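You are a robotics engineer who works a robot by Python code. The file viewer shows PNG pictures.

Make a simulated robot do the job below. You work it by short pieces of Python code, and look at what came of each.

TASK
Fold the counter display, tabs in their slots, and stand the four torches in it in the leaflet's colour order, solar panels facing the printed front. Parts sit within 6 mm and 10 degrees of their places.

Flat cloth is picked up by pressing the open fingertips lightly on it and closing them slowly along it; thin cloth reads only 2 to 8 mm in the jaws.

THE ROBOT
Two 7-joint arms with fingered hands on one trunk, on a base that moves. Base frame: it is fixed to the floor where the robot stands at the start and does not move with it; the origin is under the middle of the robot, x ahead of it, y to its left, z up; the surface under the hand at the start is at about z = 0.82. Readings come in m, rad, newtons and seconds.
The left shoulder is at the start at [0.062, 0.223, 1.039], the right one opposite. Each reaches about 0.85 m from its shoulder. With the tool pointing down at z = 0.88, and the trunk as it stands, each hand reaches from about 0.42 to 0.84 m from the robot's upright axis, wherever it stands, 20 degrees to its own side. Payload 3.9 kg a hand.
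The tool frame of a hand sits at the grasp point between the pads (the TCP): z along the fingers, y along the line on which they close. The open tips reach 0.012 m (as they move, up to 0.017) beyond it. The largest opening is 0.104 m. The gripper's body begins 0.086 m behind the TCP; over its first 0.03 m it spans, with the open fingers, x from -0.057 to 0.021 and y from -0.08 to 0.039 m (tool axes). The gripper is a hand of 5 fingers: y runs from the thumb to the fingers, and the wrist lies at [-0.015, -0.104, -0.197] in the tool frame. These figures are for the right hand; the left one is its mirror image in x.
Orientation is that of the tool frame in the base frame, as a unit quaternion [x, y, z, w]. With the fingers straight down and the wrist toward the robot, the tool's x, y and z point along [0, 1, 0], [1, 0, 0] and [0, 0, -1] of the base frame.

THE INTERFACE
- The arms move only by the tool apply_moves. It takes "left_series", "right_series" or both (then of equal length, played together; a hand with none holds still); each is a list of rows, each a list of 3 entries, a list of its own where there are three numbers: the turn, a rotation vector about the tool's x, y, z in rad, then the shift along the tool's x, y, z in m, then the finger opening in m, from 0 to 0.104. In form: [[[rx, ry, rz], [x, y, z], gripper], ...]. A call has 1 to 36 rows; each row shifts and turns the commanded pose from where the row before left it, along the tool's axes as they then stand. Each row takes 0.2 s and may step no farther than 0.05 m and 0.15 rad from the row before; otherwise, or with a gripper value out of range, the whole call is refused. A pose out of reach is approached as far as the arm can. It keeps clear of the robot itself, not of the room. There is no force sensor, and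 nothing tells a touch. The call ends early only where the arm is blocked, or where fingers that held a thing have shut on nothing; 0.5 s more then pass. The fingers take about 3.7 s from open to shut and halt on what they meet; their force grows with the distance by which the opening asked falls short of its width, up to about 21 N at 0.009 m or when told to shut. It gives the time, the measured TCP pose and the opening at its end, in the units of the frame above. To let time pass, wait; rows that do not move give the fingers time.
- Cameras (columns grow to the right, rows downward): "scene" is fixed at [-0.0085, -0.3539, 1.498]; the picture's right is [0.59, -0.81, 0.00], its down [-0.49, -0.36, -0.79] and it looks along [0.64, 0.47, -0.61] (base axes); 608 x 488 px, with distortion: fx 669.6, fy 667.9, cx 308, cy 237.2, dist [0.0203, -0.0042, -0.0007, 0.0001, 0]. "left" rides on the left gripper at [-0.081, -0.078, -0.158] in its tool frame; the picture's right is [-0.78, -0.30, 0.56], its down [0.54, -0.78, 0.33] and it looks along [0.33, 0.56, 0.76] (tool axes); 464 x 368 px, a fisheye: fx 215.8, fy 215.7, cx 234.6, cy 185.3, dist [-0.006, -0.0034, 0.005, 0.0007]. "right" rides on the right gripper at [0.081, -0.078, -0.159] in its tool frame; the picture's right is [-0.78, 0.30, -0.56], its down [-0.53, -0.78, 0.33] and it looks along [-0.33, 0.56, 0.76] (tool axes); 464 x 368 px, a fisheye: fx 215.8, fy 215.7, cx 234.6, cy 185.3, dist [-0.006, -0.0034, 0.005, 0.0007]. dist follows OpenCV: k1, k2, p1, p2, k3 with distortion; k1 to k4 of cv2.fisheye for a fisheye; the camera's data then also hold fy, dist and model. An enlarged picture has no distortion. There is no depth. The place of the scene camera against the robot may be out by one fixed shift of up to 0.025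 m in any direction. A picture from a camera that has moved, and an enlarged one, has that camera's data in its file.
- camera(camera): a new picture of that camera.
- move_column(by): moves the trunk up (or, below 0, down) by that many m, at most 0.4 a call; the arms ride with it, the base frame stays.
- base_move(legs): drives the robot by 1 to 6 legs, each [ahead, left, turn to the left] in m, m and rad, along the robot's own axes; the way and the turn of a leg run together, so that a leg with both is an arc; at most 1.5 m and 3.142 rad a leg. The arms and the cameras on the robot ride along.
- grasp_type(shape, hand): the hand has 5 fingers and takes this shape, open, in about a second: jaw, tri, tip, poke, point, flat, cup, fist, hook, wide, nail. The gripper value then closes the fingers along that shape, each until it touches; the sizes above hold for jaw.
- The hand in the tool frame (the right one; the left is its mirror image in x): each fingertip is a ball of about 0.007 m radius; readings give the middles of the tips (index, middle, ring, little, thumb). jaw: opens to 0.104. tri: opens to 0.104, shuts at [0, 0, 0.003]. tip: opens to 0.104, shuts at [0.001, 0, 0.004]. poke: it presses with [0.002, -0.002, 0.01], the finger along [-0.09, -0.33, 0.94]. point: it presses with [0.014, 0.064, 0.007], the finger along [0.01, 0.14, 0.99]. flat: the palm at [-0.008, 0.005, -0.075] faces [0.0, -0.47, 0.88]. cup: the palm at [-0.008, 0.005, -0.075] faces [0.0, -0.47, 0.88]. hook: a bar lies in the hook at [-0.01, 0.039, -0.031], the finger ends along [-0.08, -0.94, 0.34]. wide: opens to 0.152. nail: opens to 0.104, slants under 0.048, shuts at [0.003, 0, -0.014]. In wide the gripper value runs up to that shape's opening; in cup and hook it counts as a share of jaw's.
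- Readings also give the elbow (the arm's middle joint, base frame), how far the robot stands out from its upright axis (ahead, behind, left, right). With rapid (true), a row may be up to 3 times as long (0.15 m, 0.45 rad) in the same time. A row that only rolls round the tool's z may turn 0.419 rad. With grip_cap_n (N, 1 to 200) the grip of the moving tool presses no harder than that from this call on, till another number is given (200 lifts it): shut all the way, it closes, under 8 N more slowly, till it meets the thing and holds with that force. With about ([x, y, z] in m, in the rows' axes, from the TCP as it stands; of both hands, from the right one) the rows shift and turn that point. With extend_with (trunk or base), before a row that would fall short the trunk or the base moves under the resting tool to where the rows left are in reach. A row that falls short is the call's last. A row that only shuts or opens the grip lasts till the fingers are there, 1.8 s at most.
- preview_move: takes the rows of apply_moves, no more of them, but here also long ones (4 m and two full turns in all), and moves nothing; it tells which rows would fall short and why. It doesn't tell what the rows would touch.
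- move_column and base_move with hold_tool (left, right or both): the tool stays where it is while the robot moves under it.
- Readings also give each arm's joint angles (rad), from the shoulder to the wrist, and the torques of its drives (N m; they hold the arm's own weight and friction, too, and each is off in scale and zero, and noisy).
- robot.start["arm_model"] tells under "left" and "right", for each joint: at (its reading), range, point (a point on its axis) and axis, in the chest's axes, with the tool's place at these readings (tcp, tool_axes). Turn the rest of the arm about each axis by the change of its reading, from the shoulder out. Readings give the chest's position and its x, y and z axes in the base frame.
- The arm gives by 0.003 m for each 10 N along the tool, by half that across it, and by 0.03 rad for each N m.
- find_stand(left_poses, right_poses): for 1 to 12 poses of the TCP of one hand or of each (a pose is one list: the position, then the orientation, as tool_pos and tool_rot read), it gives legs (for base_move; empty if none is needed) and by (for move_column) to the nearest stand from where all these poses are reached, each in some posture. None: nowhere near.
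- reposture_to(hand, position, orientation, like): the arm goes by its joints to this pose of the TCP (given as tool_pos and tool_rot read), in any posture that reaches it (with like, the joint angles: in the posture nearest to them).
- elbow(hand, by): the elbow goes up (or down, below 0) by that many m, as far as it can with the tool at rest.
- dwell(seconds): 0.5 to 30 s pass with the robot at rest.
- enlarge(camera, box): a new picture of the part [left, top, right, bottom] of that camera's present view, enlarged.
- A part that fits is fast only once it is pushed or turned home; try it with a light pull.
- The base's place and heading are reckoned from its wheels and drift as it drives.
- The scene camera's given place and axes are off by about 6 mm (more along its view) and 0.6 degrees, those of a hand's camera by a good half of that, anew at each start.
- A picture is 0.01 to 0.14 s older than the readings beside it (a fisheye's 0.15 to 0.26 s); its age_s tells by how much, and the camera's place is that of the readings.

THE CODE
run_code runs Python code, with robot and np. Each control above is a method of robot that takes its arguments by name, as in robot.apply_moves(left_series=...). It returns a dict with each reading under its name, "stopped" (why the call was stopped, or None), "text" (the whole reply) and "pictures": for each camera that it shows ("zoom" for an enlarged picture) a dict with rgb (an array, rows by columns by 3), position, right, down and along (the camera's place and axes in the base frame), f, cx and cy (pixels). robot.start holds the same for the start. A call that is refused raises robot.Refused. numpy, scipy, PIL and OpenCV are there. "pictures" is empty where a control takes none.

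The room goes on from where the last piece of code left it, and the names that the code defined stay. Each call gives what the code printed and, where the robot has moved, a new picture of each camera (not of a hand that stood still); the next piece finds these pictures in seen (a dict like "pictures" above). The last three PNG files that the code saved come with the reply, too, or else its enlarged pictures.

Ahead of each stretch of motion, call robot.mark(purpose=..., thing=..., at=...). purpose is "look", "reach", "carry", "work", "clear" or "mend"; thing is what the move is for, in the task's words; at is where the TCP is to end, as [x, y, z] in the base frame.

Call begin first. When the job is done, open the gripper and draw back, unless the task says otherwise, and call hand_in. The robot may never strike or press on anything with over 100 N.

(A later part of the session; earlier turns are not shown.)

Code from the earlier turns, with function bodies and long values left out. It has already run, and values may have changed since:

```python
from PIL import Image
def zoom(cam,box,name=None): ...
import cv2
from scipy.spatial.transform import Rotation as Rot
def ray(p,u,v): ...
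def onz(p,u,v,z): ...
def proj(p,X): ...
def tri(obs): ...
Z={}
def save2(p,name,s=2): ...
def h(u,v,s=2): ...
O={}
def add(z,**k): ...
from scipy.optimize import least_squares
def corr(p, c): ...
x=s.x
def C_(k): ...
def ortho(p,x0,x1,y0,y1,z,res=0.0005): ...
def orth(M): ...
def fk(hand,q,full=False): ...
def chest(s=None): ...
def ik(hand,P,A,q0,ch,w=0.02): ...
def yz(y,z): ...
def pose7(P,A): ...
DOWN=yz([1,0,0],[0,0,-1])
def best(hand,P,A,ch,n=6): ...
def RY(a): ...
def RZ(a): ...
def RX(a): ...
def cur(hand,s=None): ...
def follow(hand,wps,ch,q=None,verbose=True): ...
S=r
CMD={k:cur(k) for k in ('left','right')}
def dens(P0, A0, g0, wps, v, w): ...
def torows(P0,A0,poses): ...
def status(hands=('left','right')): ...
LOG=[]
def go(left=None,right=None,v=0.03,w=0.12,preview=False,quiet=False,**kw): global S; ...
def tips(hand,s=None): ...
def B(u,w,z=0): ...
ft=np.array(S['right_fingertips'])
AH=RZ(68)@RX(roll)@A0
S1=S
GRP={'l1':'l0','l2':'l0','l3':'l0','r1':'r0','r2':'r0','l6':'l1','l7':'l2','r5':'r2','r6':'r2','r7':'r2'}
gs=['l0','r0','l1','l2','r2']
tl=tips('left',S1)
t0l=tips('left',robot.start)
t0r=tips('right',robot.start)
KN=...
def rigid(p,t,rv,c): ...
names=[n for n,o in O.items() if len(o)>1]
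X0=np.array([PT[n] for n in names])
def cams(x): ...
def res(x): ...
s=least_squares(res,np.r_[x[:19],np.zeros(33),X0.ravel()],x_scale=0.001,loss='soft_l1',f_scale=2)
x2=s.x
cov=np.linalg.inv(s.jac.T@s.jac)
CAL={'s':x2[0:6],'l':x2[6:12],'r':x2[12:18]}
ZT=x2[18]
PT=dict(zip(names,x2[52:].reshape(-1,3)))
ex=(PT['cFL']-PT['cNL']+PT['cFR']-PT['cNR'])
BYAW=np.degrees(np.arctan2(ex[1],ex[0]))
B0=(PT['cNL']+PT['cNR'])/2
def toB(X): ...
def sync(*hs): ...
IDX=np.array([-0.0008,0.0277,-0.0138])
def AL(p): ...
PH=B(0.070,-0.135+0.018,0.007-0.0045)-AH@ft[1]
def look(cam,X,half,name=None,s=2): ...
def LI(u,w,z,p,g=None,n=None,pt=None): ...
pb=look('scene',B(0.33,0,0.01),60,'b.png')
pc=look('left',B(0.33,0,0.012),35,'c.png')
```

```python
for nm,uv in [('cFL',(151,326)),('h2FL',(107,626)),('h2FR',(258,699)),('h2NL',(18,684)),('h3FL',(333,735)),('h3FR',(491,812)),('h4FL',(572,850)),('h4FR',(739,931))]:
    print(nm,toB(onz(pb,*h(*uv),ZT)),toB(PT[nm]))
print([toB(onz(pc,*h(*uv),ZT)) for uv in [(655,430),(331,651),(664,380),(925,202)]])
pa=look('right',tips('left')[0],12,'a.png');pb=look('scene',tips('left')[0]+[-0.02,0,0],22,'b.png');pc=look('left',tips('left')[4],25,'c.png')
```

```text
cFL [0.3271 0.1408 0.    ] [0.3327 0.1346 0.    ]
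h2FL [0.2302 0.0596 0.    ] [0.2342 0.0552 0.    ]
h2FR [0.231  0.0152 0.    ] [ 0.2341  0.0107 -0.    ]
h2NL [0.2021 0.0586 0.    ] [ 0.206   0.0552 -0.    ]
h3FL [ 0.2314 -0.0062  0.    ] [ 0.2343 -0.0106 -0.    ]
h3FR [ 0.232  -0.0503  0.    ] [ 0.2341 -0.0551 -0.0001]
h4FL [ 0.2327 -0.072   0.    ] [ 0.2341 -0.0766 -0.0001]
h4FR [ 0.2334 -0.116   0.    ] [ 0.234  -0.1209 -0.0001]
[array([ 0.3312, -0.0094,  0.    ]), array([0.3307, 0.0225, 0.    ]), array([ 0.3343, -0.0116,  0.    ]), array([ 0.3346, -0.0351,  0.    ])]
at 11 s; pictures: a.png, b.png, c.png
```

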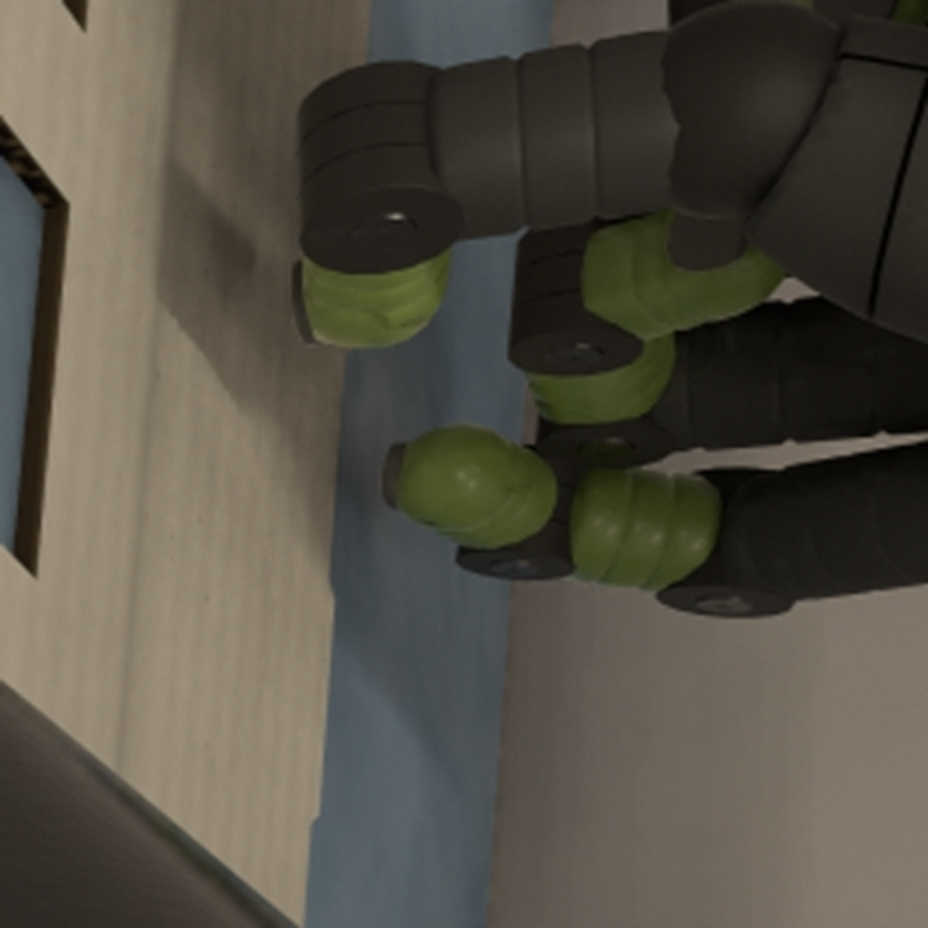

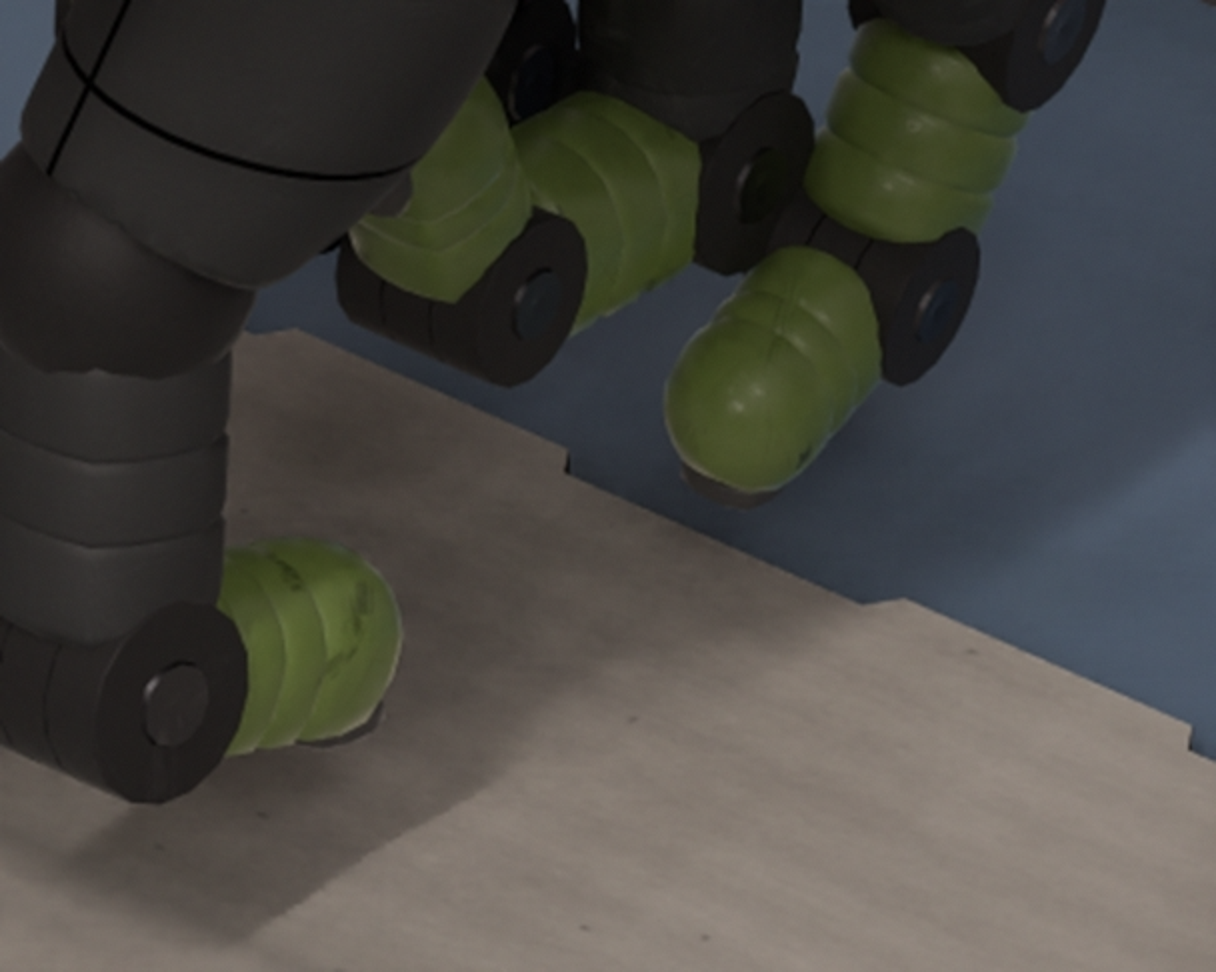

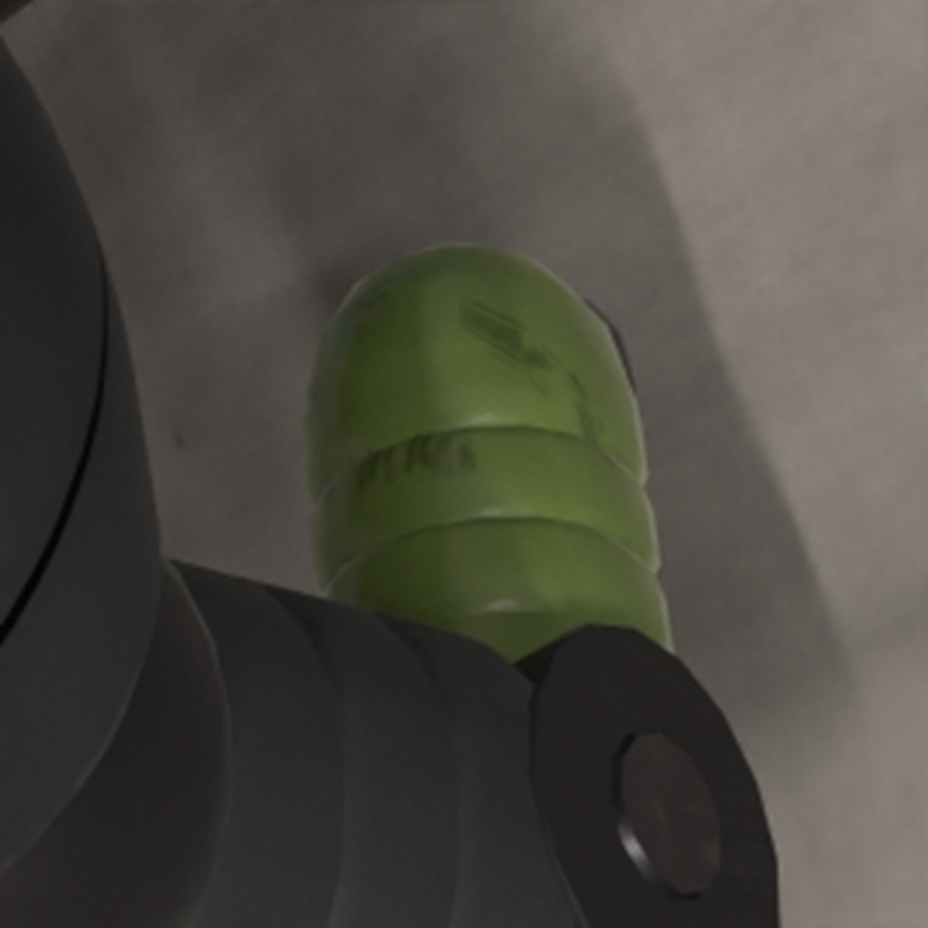

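```python
import glob
fs=sorted(glob.glob('*_zoom.png'));print(fs[-14:])
def jac(hand,s,X):
    q=np.array(s[hand+'_joint angles']);cp,cR=chest(s);p,a=fk(hand,q);P,A=cur(hand,s);xl=A.T@(np.array(X)-P)
    J=[]
    for i in range(7):
        dq=q.copy();dq[i]+=1e-5;p2,a2=fk(hand,dq);J.append(cR@((p2+a2@xl)-(p+a@xl))/1e-5)
    return np.array(J)
print(jac('left',S,tips('left')[0]).T);print(jac('right',S,tips('right')[0]).T)
for l in LOG: print(l['left_joint torques'],l['right_joint torques'])
```

```text
[]
[[ 0.1932 -0.0535  0.1001 -0.0565 -0.0784  0.1693  0.0143]
 [ 0.0004  0.6945  0.0048 -0.3532 -0.1982 -0.0899 -0.0061]
 [ 0.6671  0.0155  0.3471  0.1657 -0.0271  0.119   0.0098]]
[[ 0.2058  0.4025  0.0446 -0.4439 -0.1908  0.1192  0.0548]
 [ 0.0003 -0.381   0.1956  0.0556 -0.0494 -0.2188  0.0029]
 [ 0.3773 -0.0074  0.4638  0.0086 -0.1391 -0.0949  0.0318]]
[17.54, 1.36, 6.13, 2.87, -0.23, 0.57, 0.05] [17.08, 0.14, 5.5, 0.7, -1.22, -0.26, 0.06]
[16.25, 1.51, 6.0, 2.96, -0.23, 0.56, 0.05] [14.3, 0.04, 3.87, 0.93, -0.74, -0.22, -0.09]
[17.22, 2.28, 6.72, 3.2, -0.2, 0.58, 0.05] [15.44, 0.64, 4.16, 1.06, -0.72, 0.07, -0.01]
at 11 s; pictures: none, as the robot has not moved
```

```python
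robot.mark(purpose='mend',thing='counter display',at=[float(v) for v in LI(0.342,-0.057,0.003,5)[0]])
go([LI(0.343,-0.057,0.012,5,n=3),LI(0.342,-0.057,0.003,5,n=2)],[(CMD['right'][0]+[0,0,-0.007],None,None,4)])
print(S['left_fingertips'],S['right_fingertips']);print(toB(tips('left'))[[0,4]],toB(tips('right')))
pa=look('right',tips('left')[0],25,'a.png');pb=look('scene',tips('left')[0]+[-0.02,0,0],25,'b.png');pc=look('left',tips('left')[0],25,'c.png')
```

```text
t 12.8
left pos [0.7863 0.2293 0.8149] err mm [-0.4 -0.2  1.6] rot err [-0.2  -0.37  0.24] grip 0.0408 
  q [1.473, 0.492, -1.035, 1.087, 0.911, -1.276, 0.445] tau [14.86, 1.14, 5.2, 3.05, -0.02, 0.32, 0.04]
right pos [0.4917 0.0888 0.8193] err mm [-0.7  0.7  4.7] rot err [ 1.76 -0.65  0.24] grip 0.0962 
  q [1.721, 0.187, -1.592, 2.009, -2.196, 1.349, -2.515] tau [12.62, -0.14, 2.57, 0.79, 0.12, 0.05, -0.17]
[[-0.0026, 0.027, -0.0138], [0.0089, -0.0043, -0.0471], [0.0253, -0.0067, -0.0546], [0.0364, -0.0085, -0.0608], [-0.0009, -0.0276, -0.0148]] [[0.0113, 0.097, -0.0264], [-0.0111, 0.1066, -0.0208], [-0.032, 0.0986, -0.0239], [-0.0544, 0.074, -0.0335], [0.0404, 0.0561, -0.0473]]
[[ 0.3408 -0.0588  0.0049]
 [ 0.2865 -0.0573  0.0103]] [[ 0.0448 -0.1115  0.0057]
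 [ 0.0697 -0.1112  0.0069]
 [ 0.0843 -0.1244  0.018 ]
 [ 0.0922 -0.1517  0.0378]
 [-0.0022 -0.1346  0.0206]]
at 13 s; pictures: scene, right, left, a.png, b.png, c.png
```

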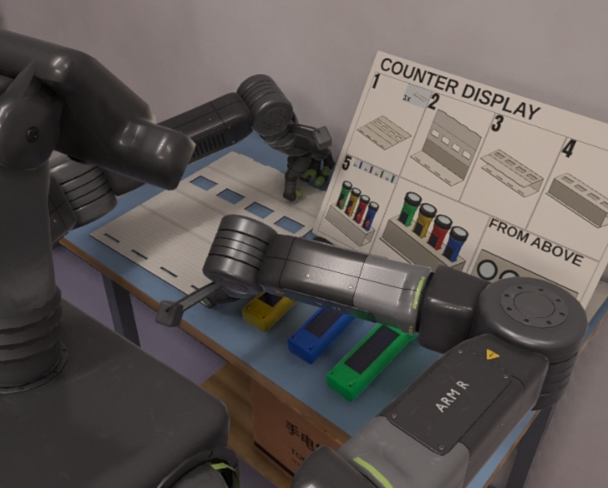

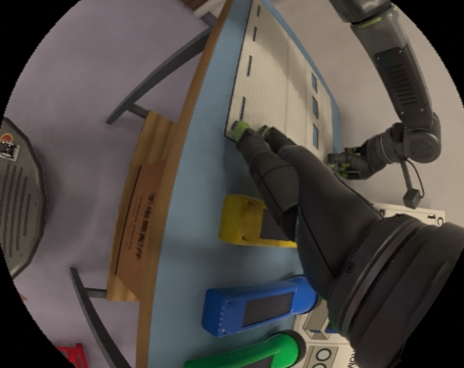

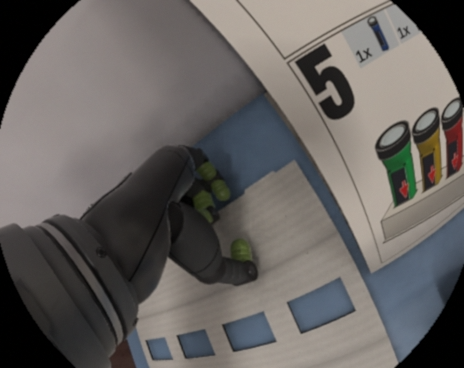

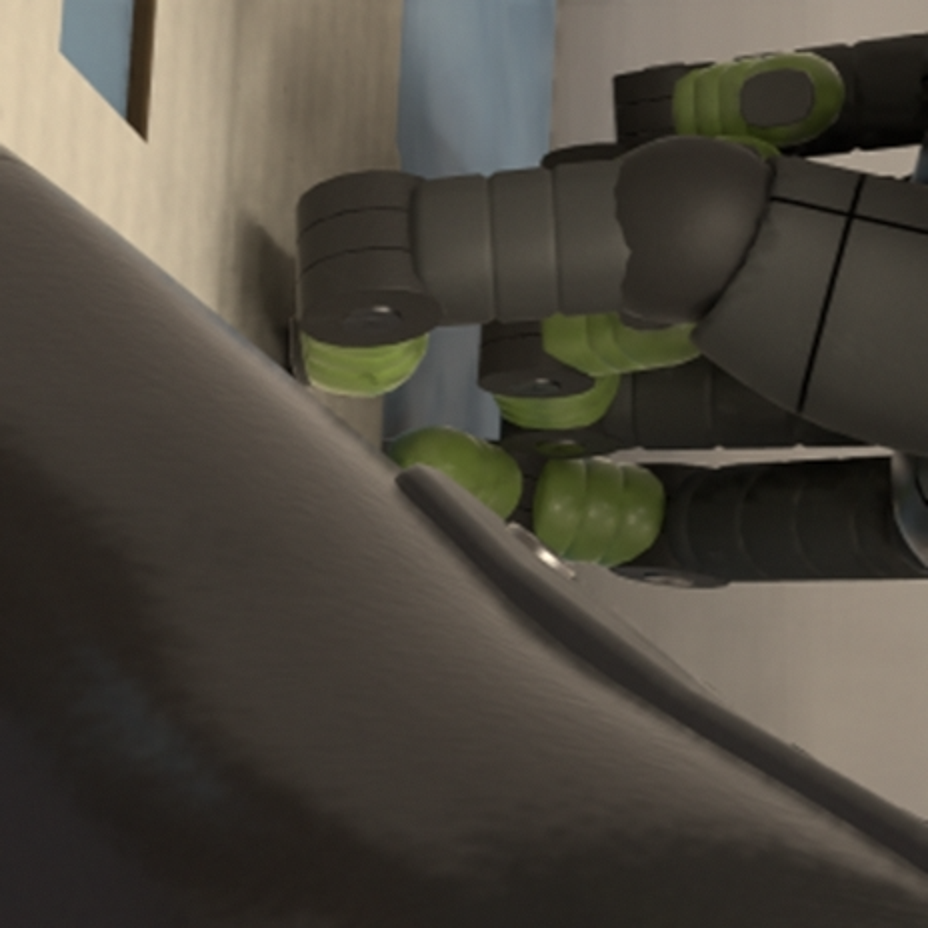

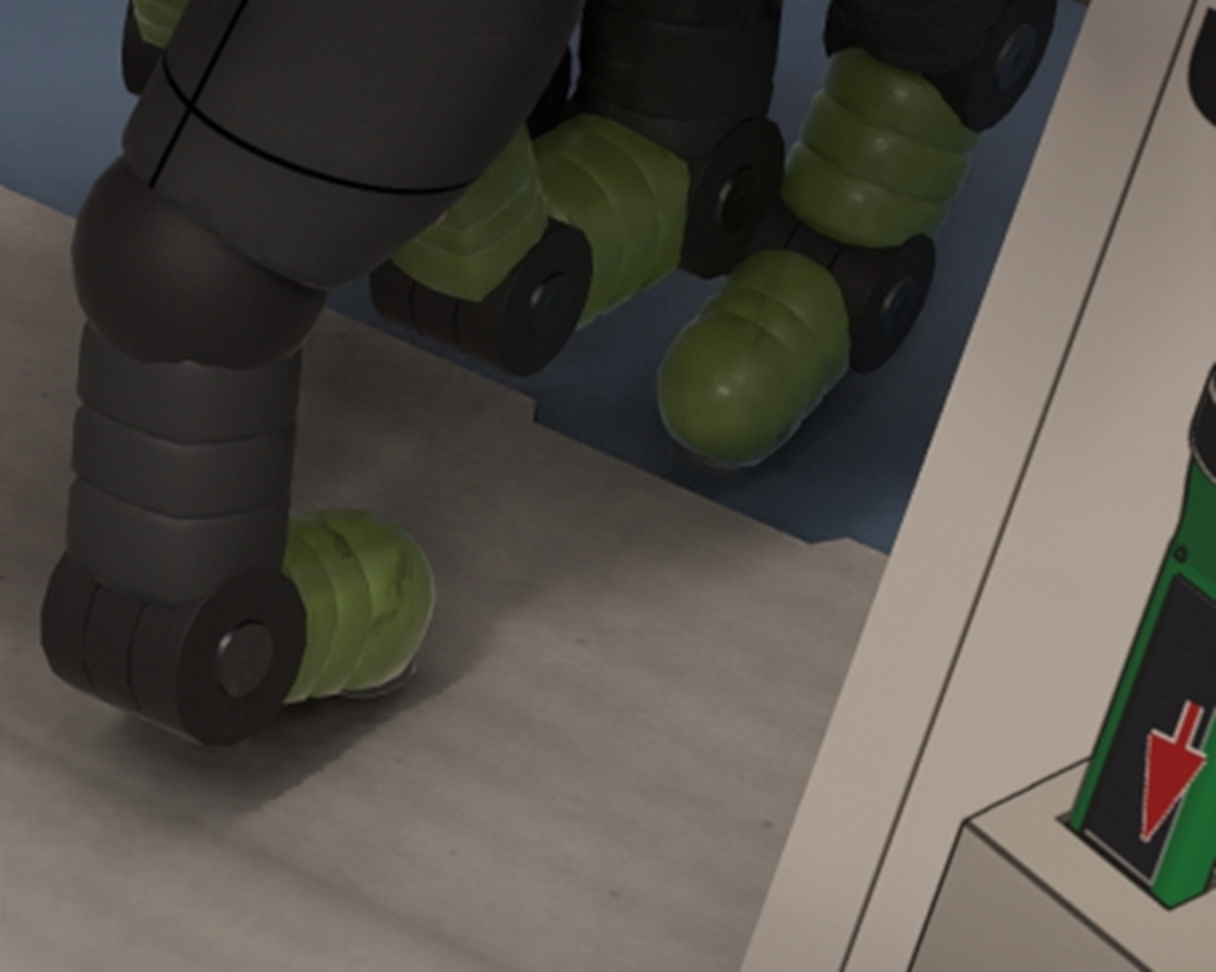

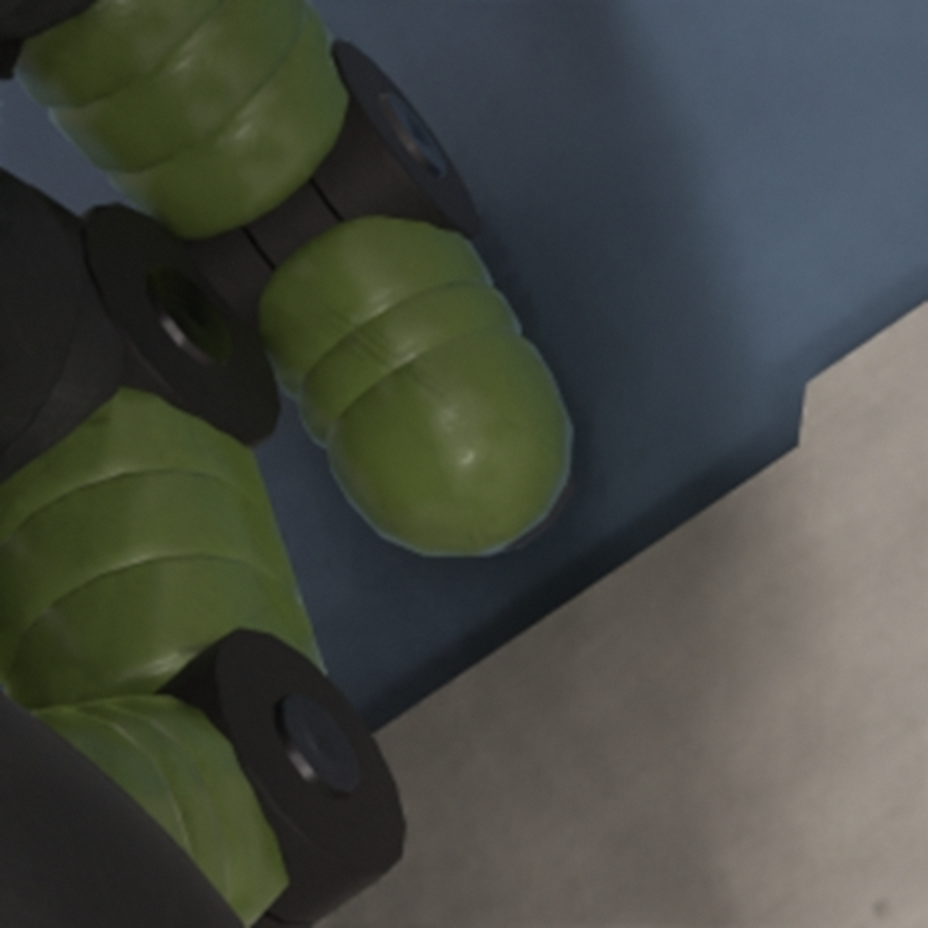

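```python
robot.mark(purpose='work',thing='counter display',at=[float(v) for v in LI(0.3305,-0.057,0.003,5)[0]])
go([LI(0.3305,-0.057,0.003,5,n=4)])
def rep():
    print(S['left_fingertips'][0],S['left_fingertips'][4]);print(toB(tips('left'))[[0,4]],toB(tips('right'))[:2])
rep()
pa=look('right',tips('left')[0]+[0,0.05,0],25,'a.png');pb=look('scene',tips('left')[0]+[-0.02,0,0],25,'b.png');pc=look('left',tips('left')[0],25,'c.png')
```

```text
t 14.1
left pos [0.7776 0.2281 0.8164] err mm [ 2.4 -1.9  3.1] rot err [-0.2  -0.21  0.16] grip 0.0453 
  q [1.459, 0.52, -1.031, 1.157, 0.908, -1.3, 0.478] tau [13.32, 1.83, 4.47, 2.7, 0.42, -0.97, -0.1]
[-0.0003, 0.031, -0.0135] [-0.0009, -0.0276, -0.0148]
[[ 0.3362 -0.0581  0.0057]
 [ 0.2779 -0.0589  0.0119]] [[ 0.0453 -0.1105  0.0054]
 [ 0.0693 -0.1102  0.0069]]
at 14 s; pictures: scene, right, left, a.png, b.png, c.png
```

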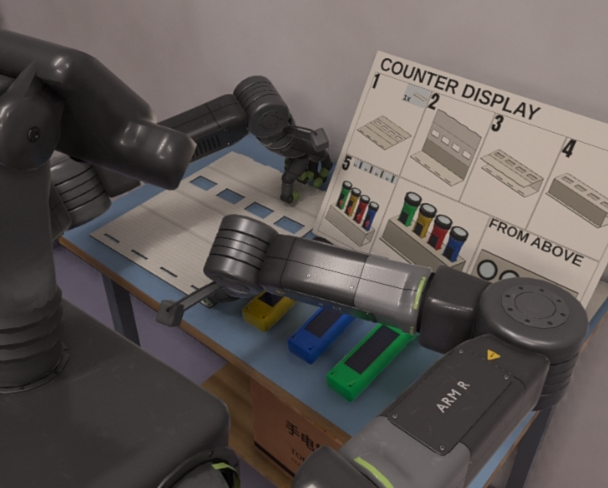

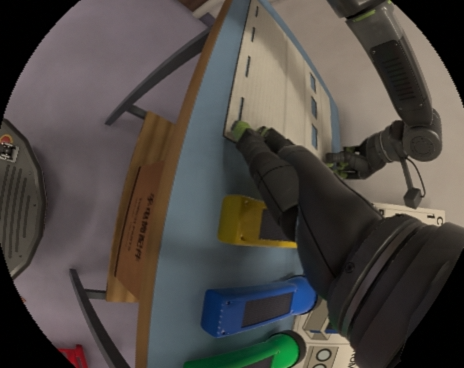

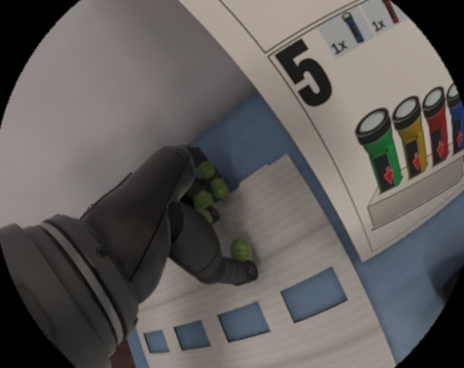

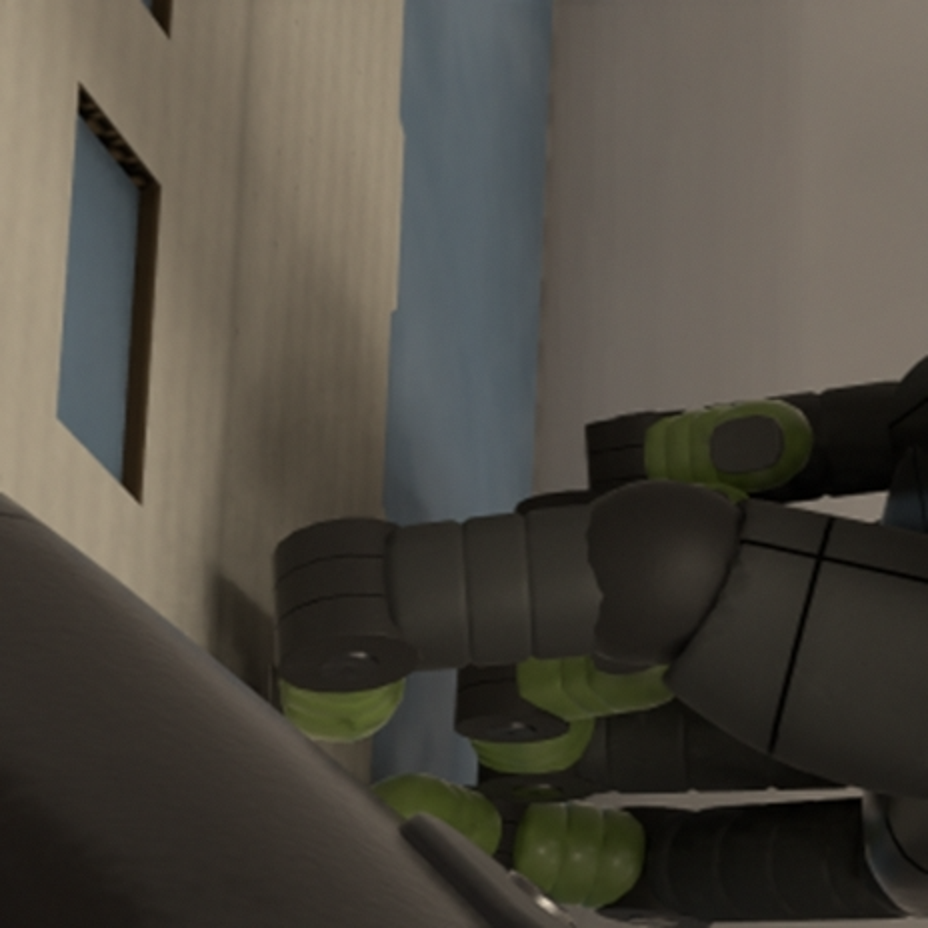

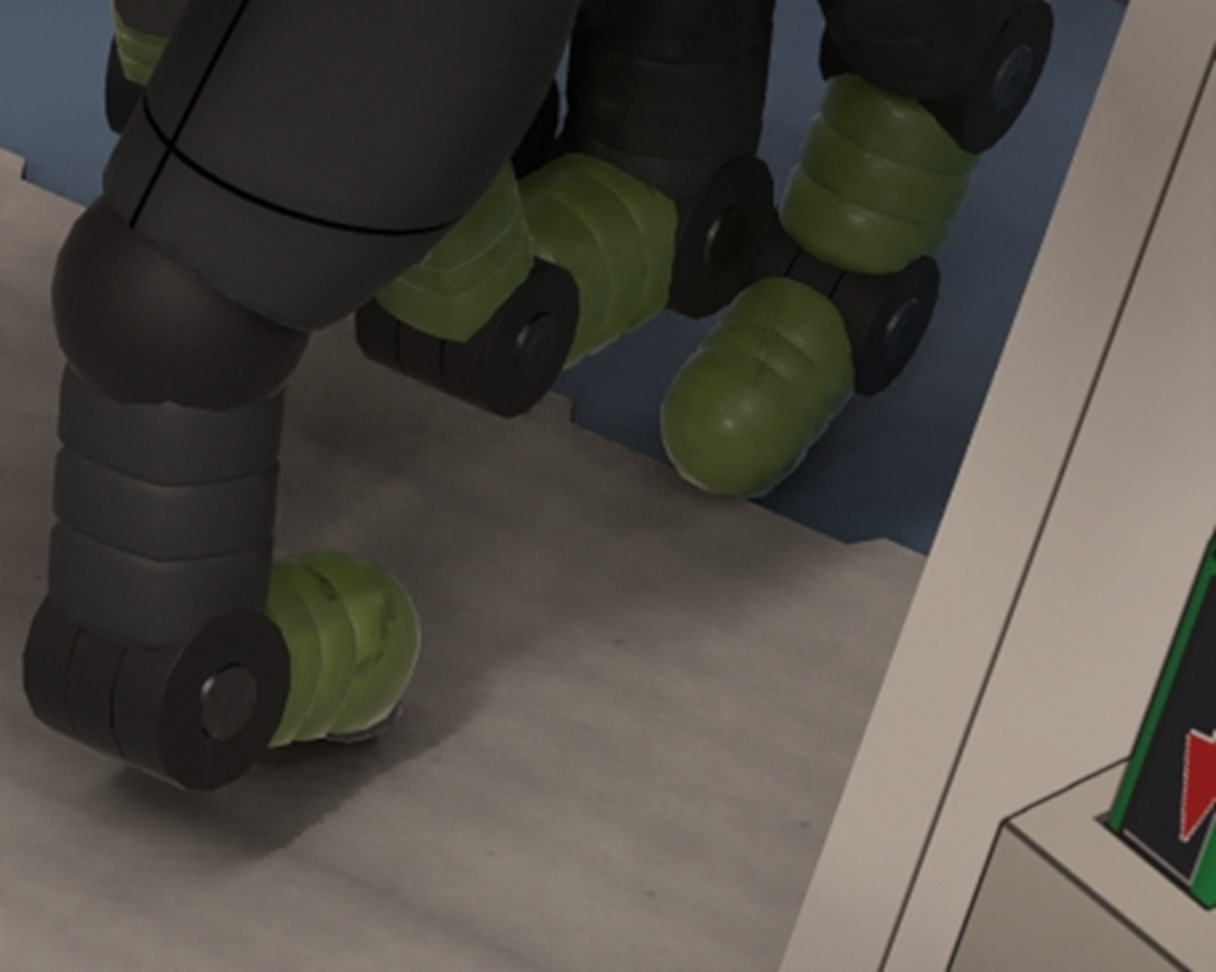

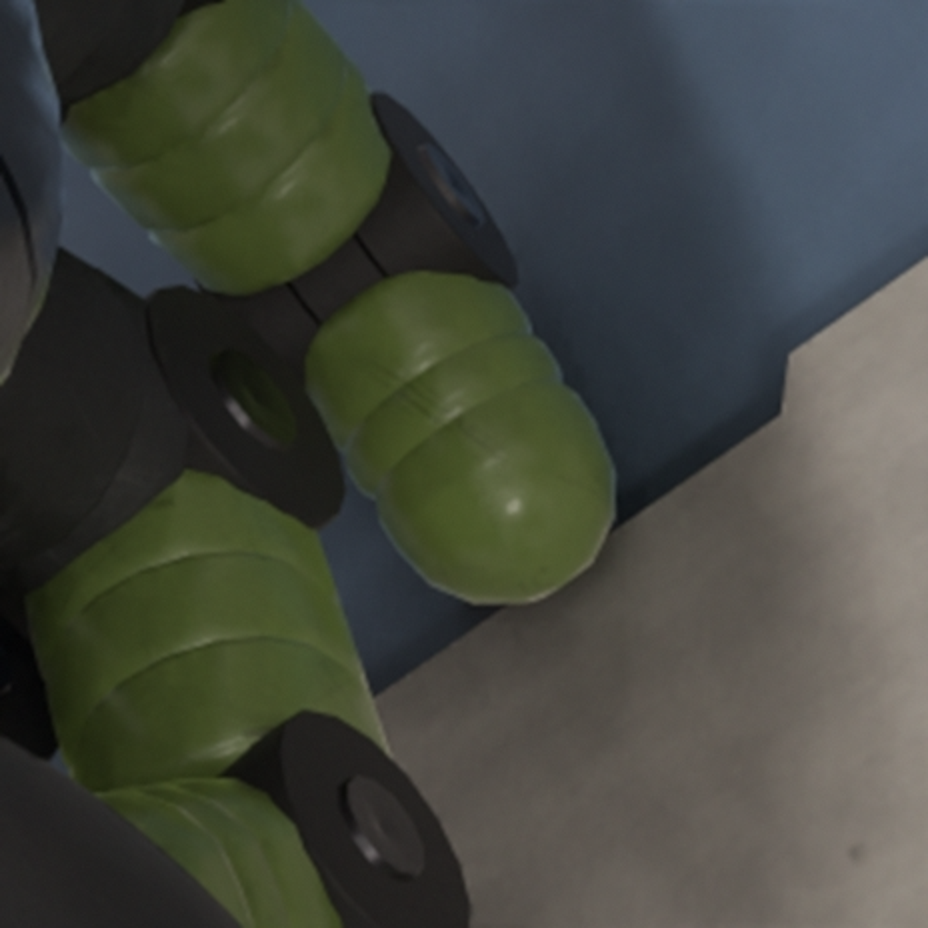

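```python
def arcA(phi,p=5,du=-0.001,dz=0.005,n=None,w=-0.057):
    a=np.radians(phi);return LI(0.263+0.068*np.cos(a)+du,w,0.068*np.sin(a)+dz,p,n=n)
go([arcA(2,n=2),arcA(8,6,n=2),arcA(14,7,n=1),arcA(20,8,n=1)])
rep()
pa=look('right',B(0.28,0.03,0.02),45,'a.png');pb=look('scene',B(0.28,0.0,0.02),60,'b.png');pc=look('left',tips('left')[0],35,'c.png')
```

```text
t 15.8
left pos [0.7722 0.2311 0.8426] err mm [2.1 0.9 2.6] rot err [0.08 0.03 0.31] grip 0.0408 
  q [1.532, 0.508, -1.051, 1.121, 0.969, -1.384, 0.457] tau [15.91, -0.01, 5.47, 3.64, 0.74, -0.88, 0.02]
[-0.0004, 0.0276, -0.0138] [-0.0009, -0.0276, -0.0148]
[[ 0.3279 -0.0555  0.0308]
 [ 0.2734 -0.0563  0.0395]] [[ 0.0398 -0.1095  0.0065]
 [ 0.0664 -0.1101  0.0074]]
at 16 s; pictures: scene, right, left, a.png, b.png, c.png
```

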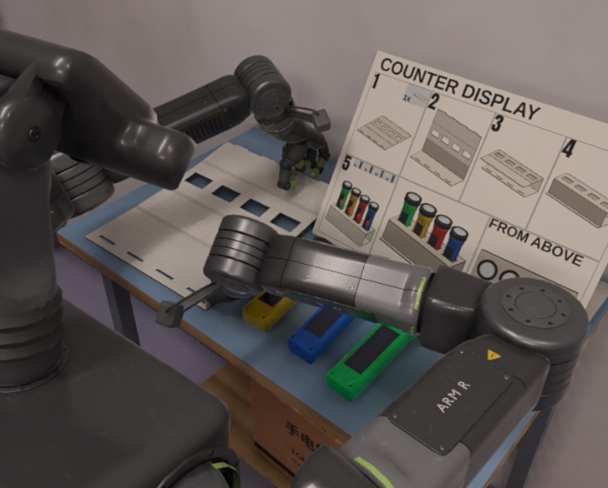

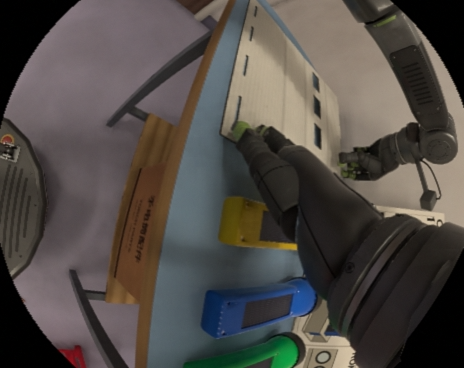

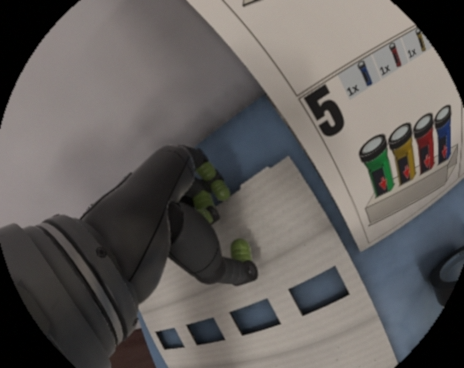

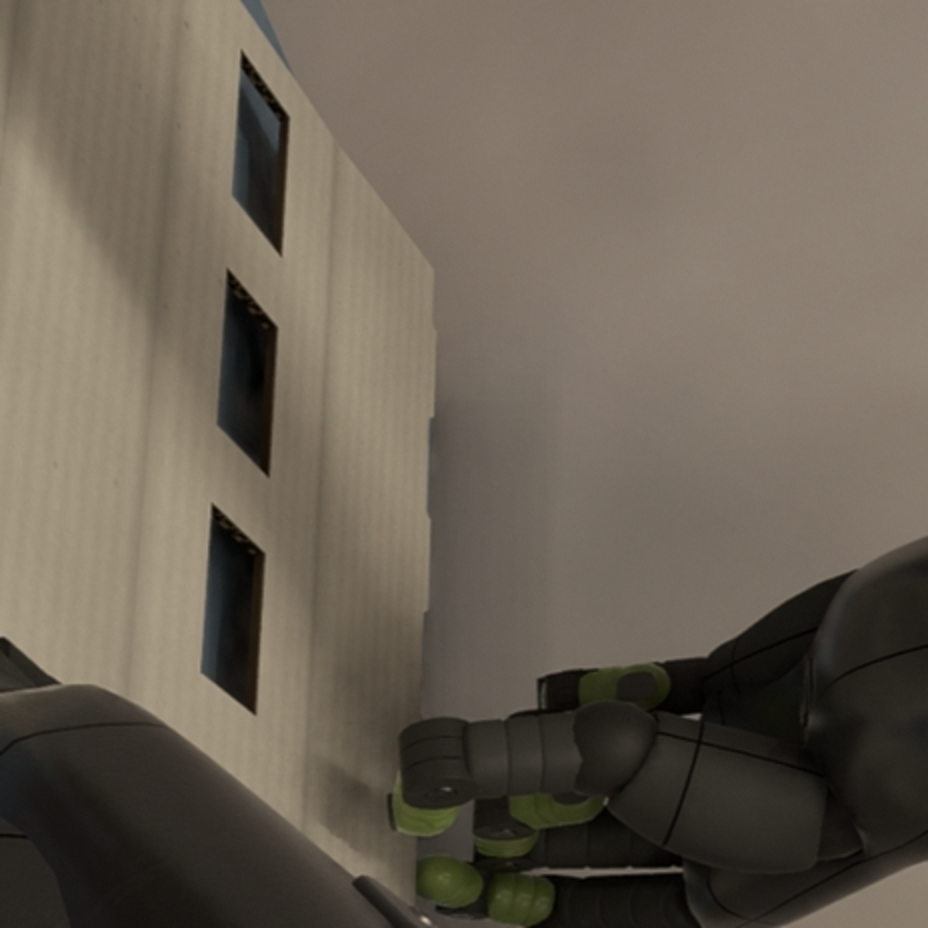

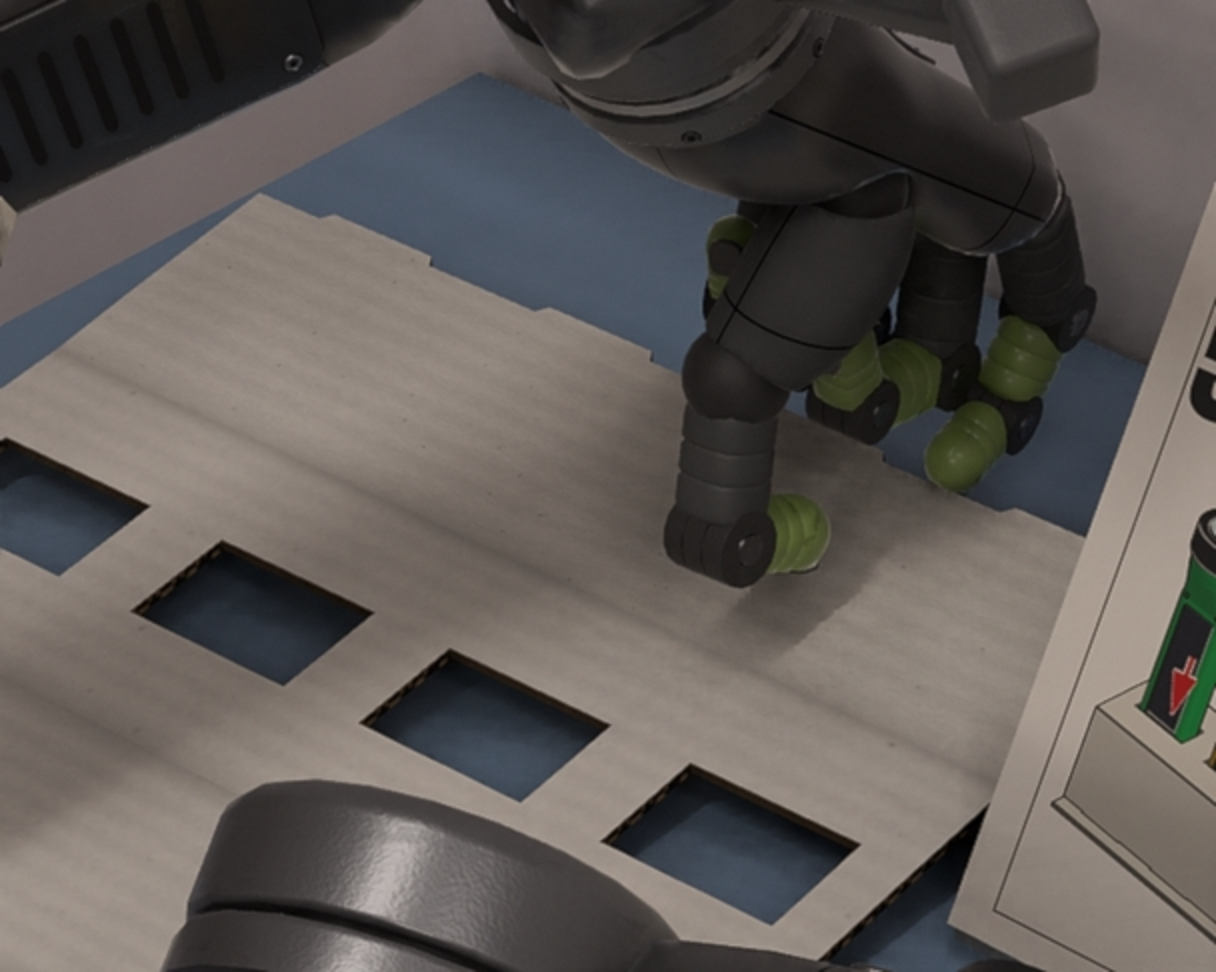

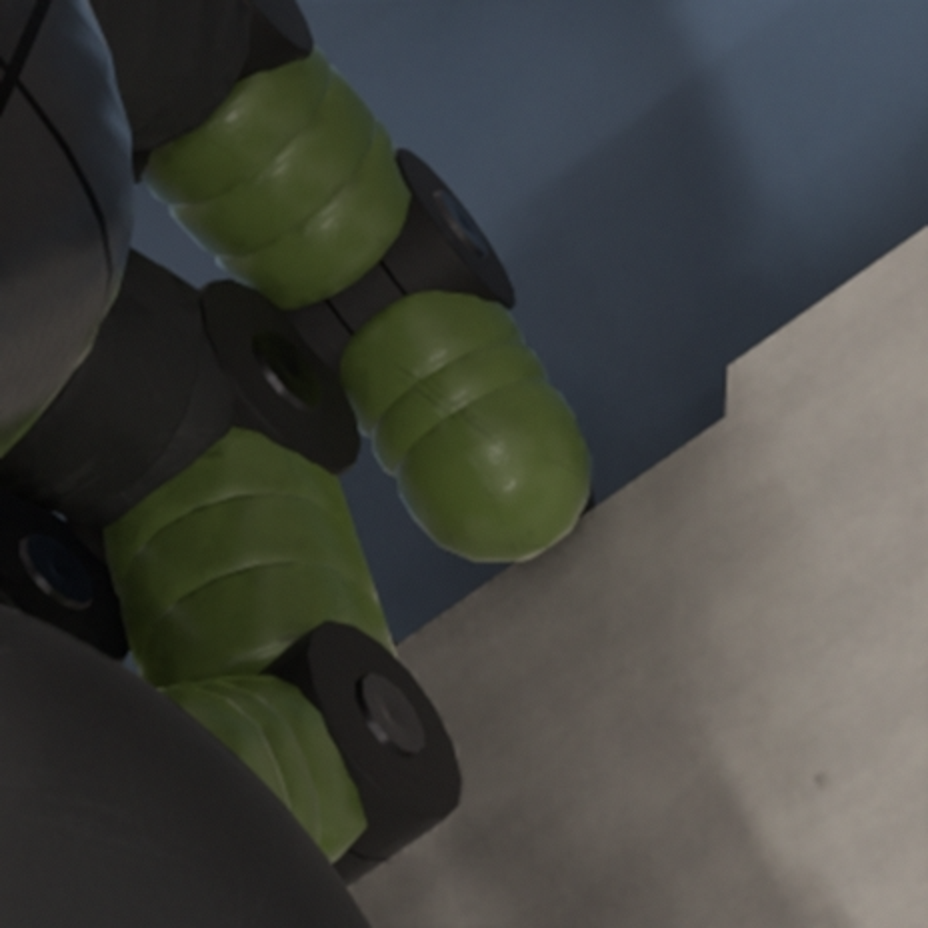

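```python
CR=[0.1046,0.175,0.264];UE=0.3323;TH=0.0022;HW=0.1345
def M(st,u,w,t=0.0):
    # st: du,dw,yaw,th1,th2,th3[,th0]; t: depth from the inner face toward the outer one; result in frame B
    th0=st[6] if len(st)>6 else 0
    p=np.array([0,-TH/2]);a=np.radians(th0);u0=0
    for c,th in zip(CR,st[3:6]):
        if u<=c: break
        p=p+(c-u0)*np.array([np.cos(a),np.sin(a)]);u0=c;a+=np.radians(th)
    p=p+(u-u0)*np.array([np.cos(a),np.sin(a)])+(TH/2-t)*np.array([-np.sin(a),np.cos(a)])
    return RZ(st[2])@np.array([p[0],w,p[1]])+[st[0],st[1],0]
def MW(st,u,w,t=0.0): return B(*M(st,u,w,t))
FE={'cNL':(0,HW),'cNR':(0,-HW),'cFL':(UE,HW),'cFR':(UE,-HW)}
WC=[0.0987,0.033,-0.0328,-0.0986]
for i,wc in enumerate(WC):
    for a,(uh,us) in (('N',(0.2058,0.014)),('F',(0.2342,0.0182))):
        for b,sg in (('L',1),('R',-1)):
            FE['h%d%s%s'%(i+1,a,b)]=(uh,wc+sg*0.0222);FE['s%d%s%s'%(i+1,a,b)]=(us,wc+sg*0.0179)
for i,c in enumerate(CR):
    FE['k%dL'%(i+1)]=(c,HW);FE['k%dR'%(i+1)]=(c,-HW)
def fit(obs,st0,prior=(0.02,0.02,5,30,30,30,0.01),show=True):
    st0=np.array(st0,float)
    def f(st):
        r=[]
        for p,d in obs:
            for n,uv in d.items():
                t=TH if n.endswith('o') else (TH/2 if n.endswith('m') else 0);X=MW(st,*FE[n.rstrip('om')],t)
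                o,dr=ray(p,*h(*uv));r+=list(np.cross(X-o,dr)/0.001)
        return np.r_[r,(st-st0)/np.array(prior)]
    s=least_squares(f,st0,x_scale=[.001,.001,1,1,1,1,1])
    if show: print('state',s.x,'rms mm',np.round(np.linalg.norm(s.fun[:-7].reshape(-1,3),axis=1),1))
    return s.x
def overlay(p,st,name,s=2):
    im=np.array(Image.fromarray(p['rgb']).resize((p['rgb'].shape[1]*s,p['rgb'].shape[0]*s),Image.BICUBIC))
    loops=[['cNL','k1L','k2L','k3L','cFL','cFR','k3R','k2R','k1R','cNR','cNL'],['k1L','k1R'],['k2L','k2R'],['k3L','k3R']]
    loops+=[[a+str(i)+c for c in ('NL','FL','FR','NR','NL')] for a in 'hs' for i in (1,2,3,4)]
    for l in loops:
        X=np.array([MW(st,*FE[n]) for n in l])
        ok=(X-p['position'])@p['along']>0.02
        uv=(proj(p,X)+.5)*s-.5
        for i in range(len(l)-1):
            if ok[i] and ok[i+1]: cv2.line(im,tuple(int(v) for v in uv[i]),tuple(int(v) for v in uv[i+1]),(255,0,0),1,cv2.LINE_AA)
    Image.fromarray(im).save(name)
obs=[(pa,dict(h1NL=(242,49),h1FL=(290,118),h1FR=(282,257),h1NR=(232,195),h2NL=(228,267),h2FL=(278,326),h2FR=(270,478),h2NR=(217,426),h3NL=(212,502),h3FL=(266,551),h3FR=(257,716),h3NR=(201,673),cFL=(434,268))),
(pb,dict(cFL=(261,193),h2NL=(130,610),h2FL=(222,540),h2FR=(375,613),h2NR=(284,686),h3NL=(359,723),h3FL=(450,648),h3FR=(611,725),h3NR=(521,801),h4NL=(601,842),h4FL=(691,763),h4FR=(861,845),h4NR=(772,925)))]
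ST=fit(obs,[-0.005,0,1.5,3,3,2,0])
pd=look('right',B(0.03,0,0),75,'a.png');pe=look('scene',B(0.05,0.04,0),70,'b.png')
overlay(pd,ST,'a.png');overlay(pe,ST,'b.png')
print(S['right_joint torques'])
```

```text
state [-0.0068  0.0043  1.4516 -0.0133  6.8876  1.314  -0.    ] rms mm [0.4 0.4 0.3 0.3 0.1 0.3 0.6 0.8 0.4 0.2 1.1 1.1 0.6 0.7 1.1 0.7 0.3 0.6 0.6 0.5 0.2 0.5 0.4 0.1 0.2 0.2]
[12.53, 2.18, 1.83, -0.61, -0.18, 0.86, -0.13]
at 16 s; pictures: a.png, b.png
```

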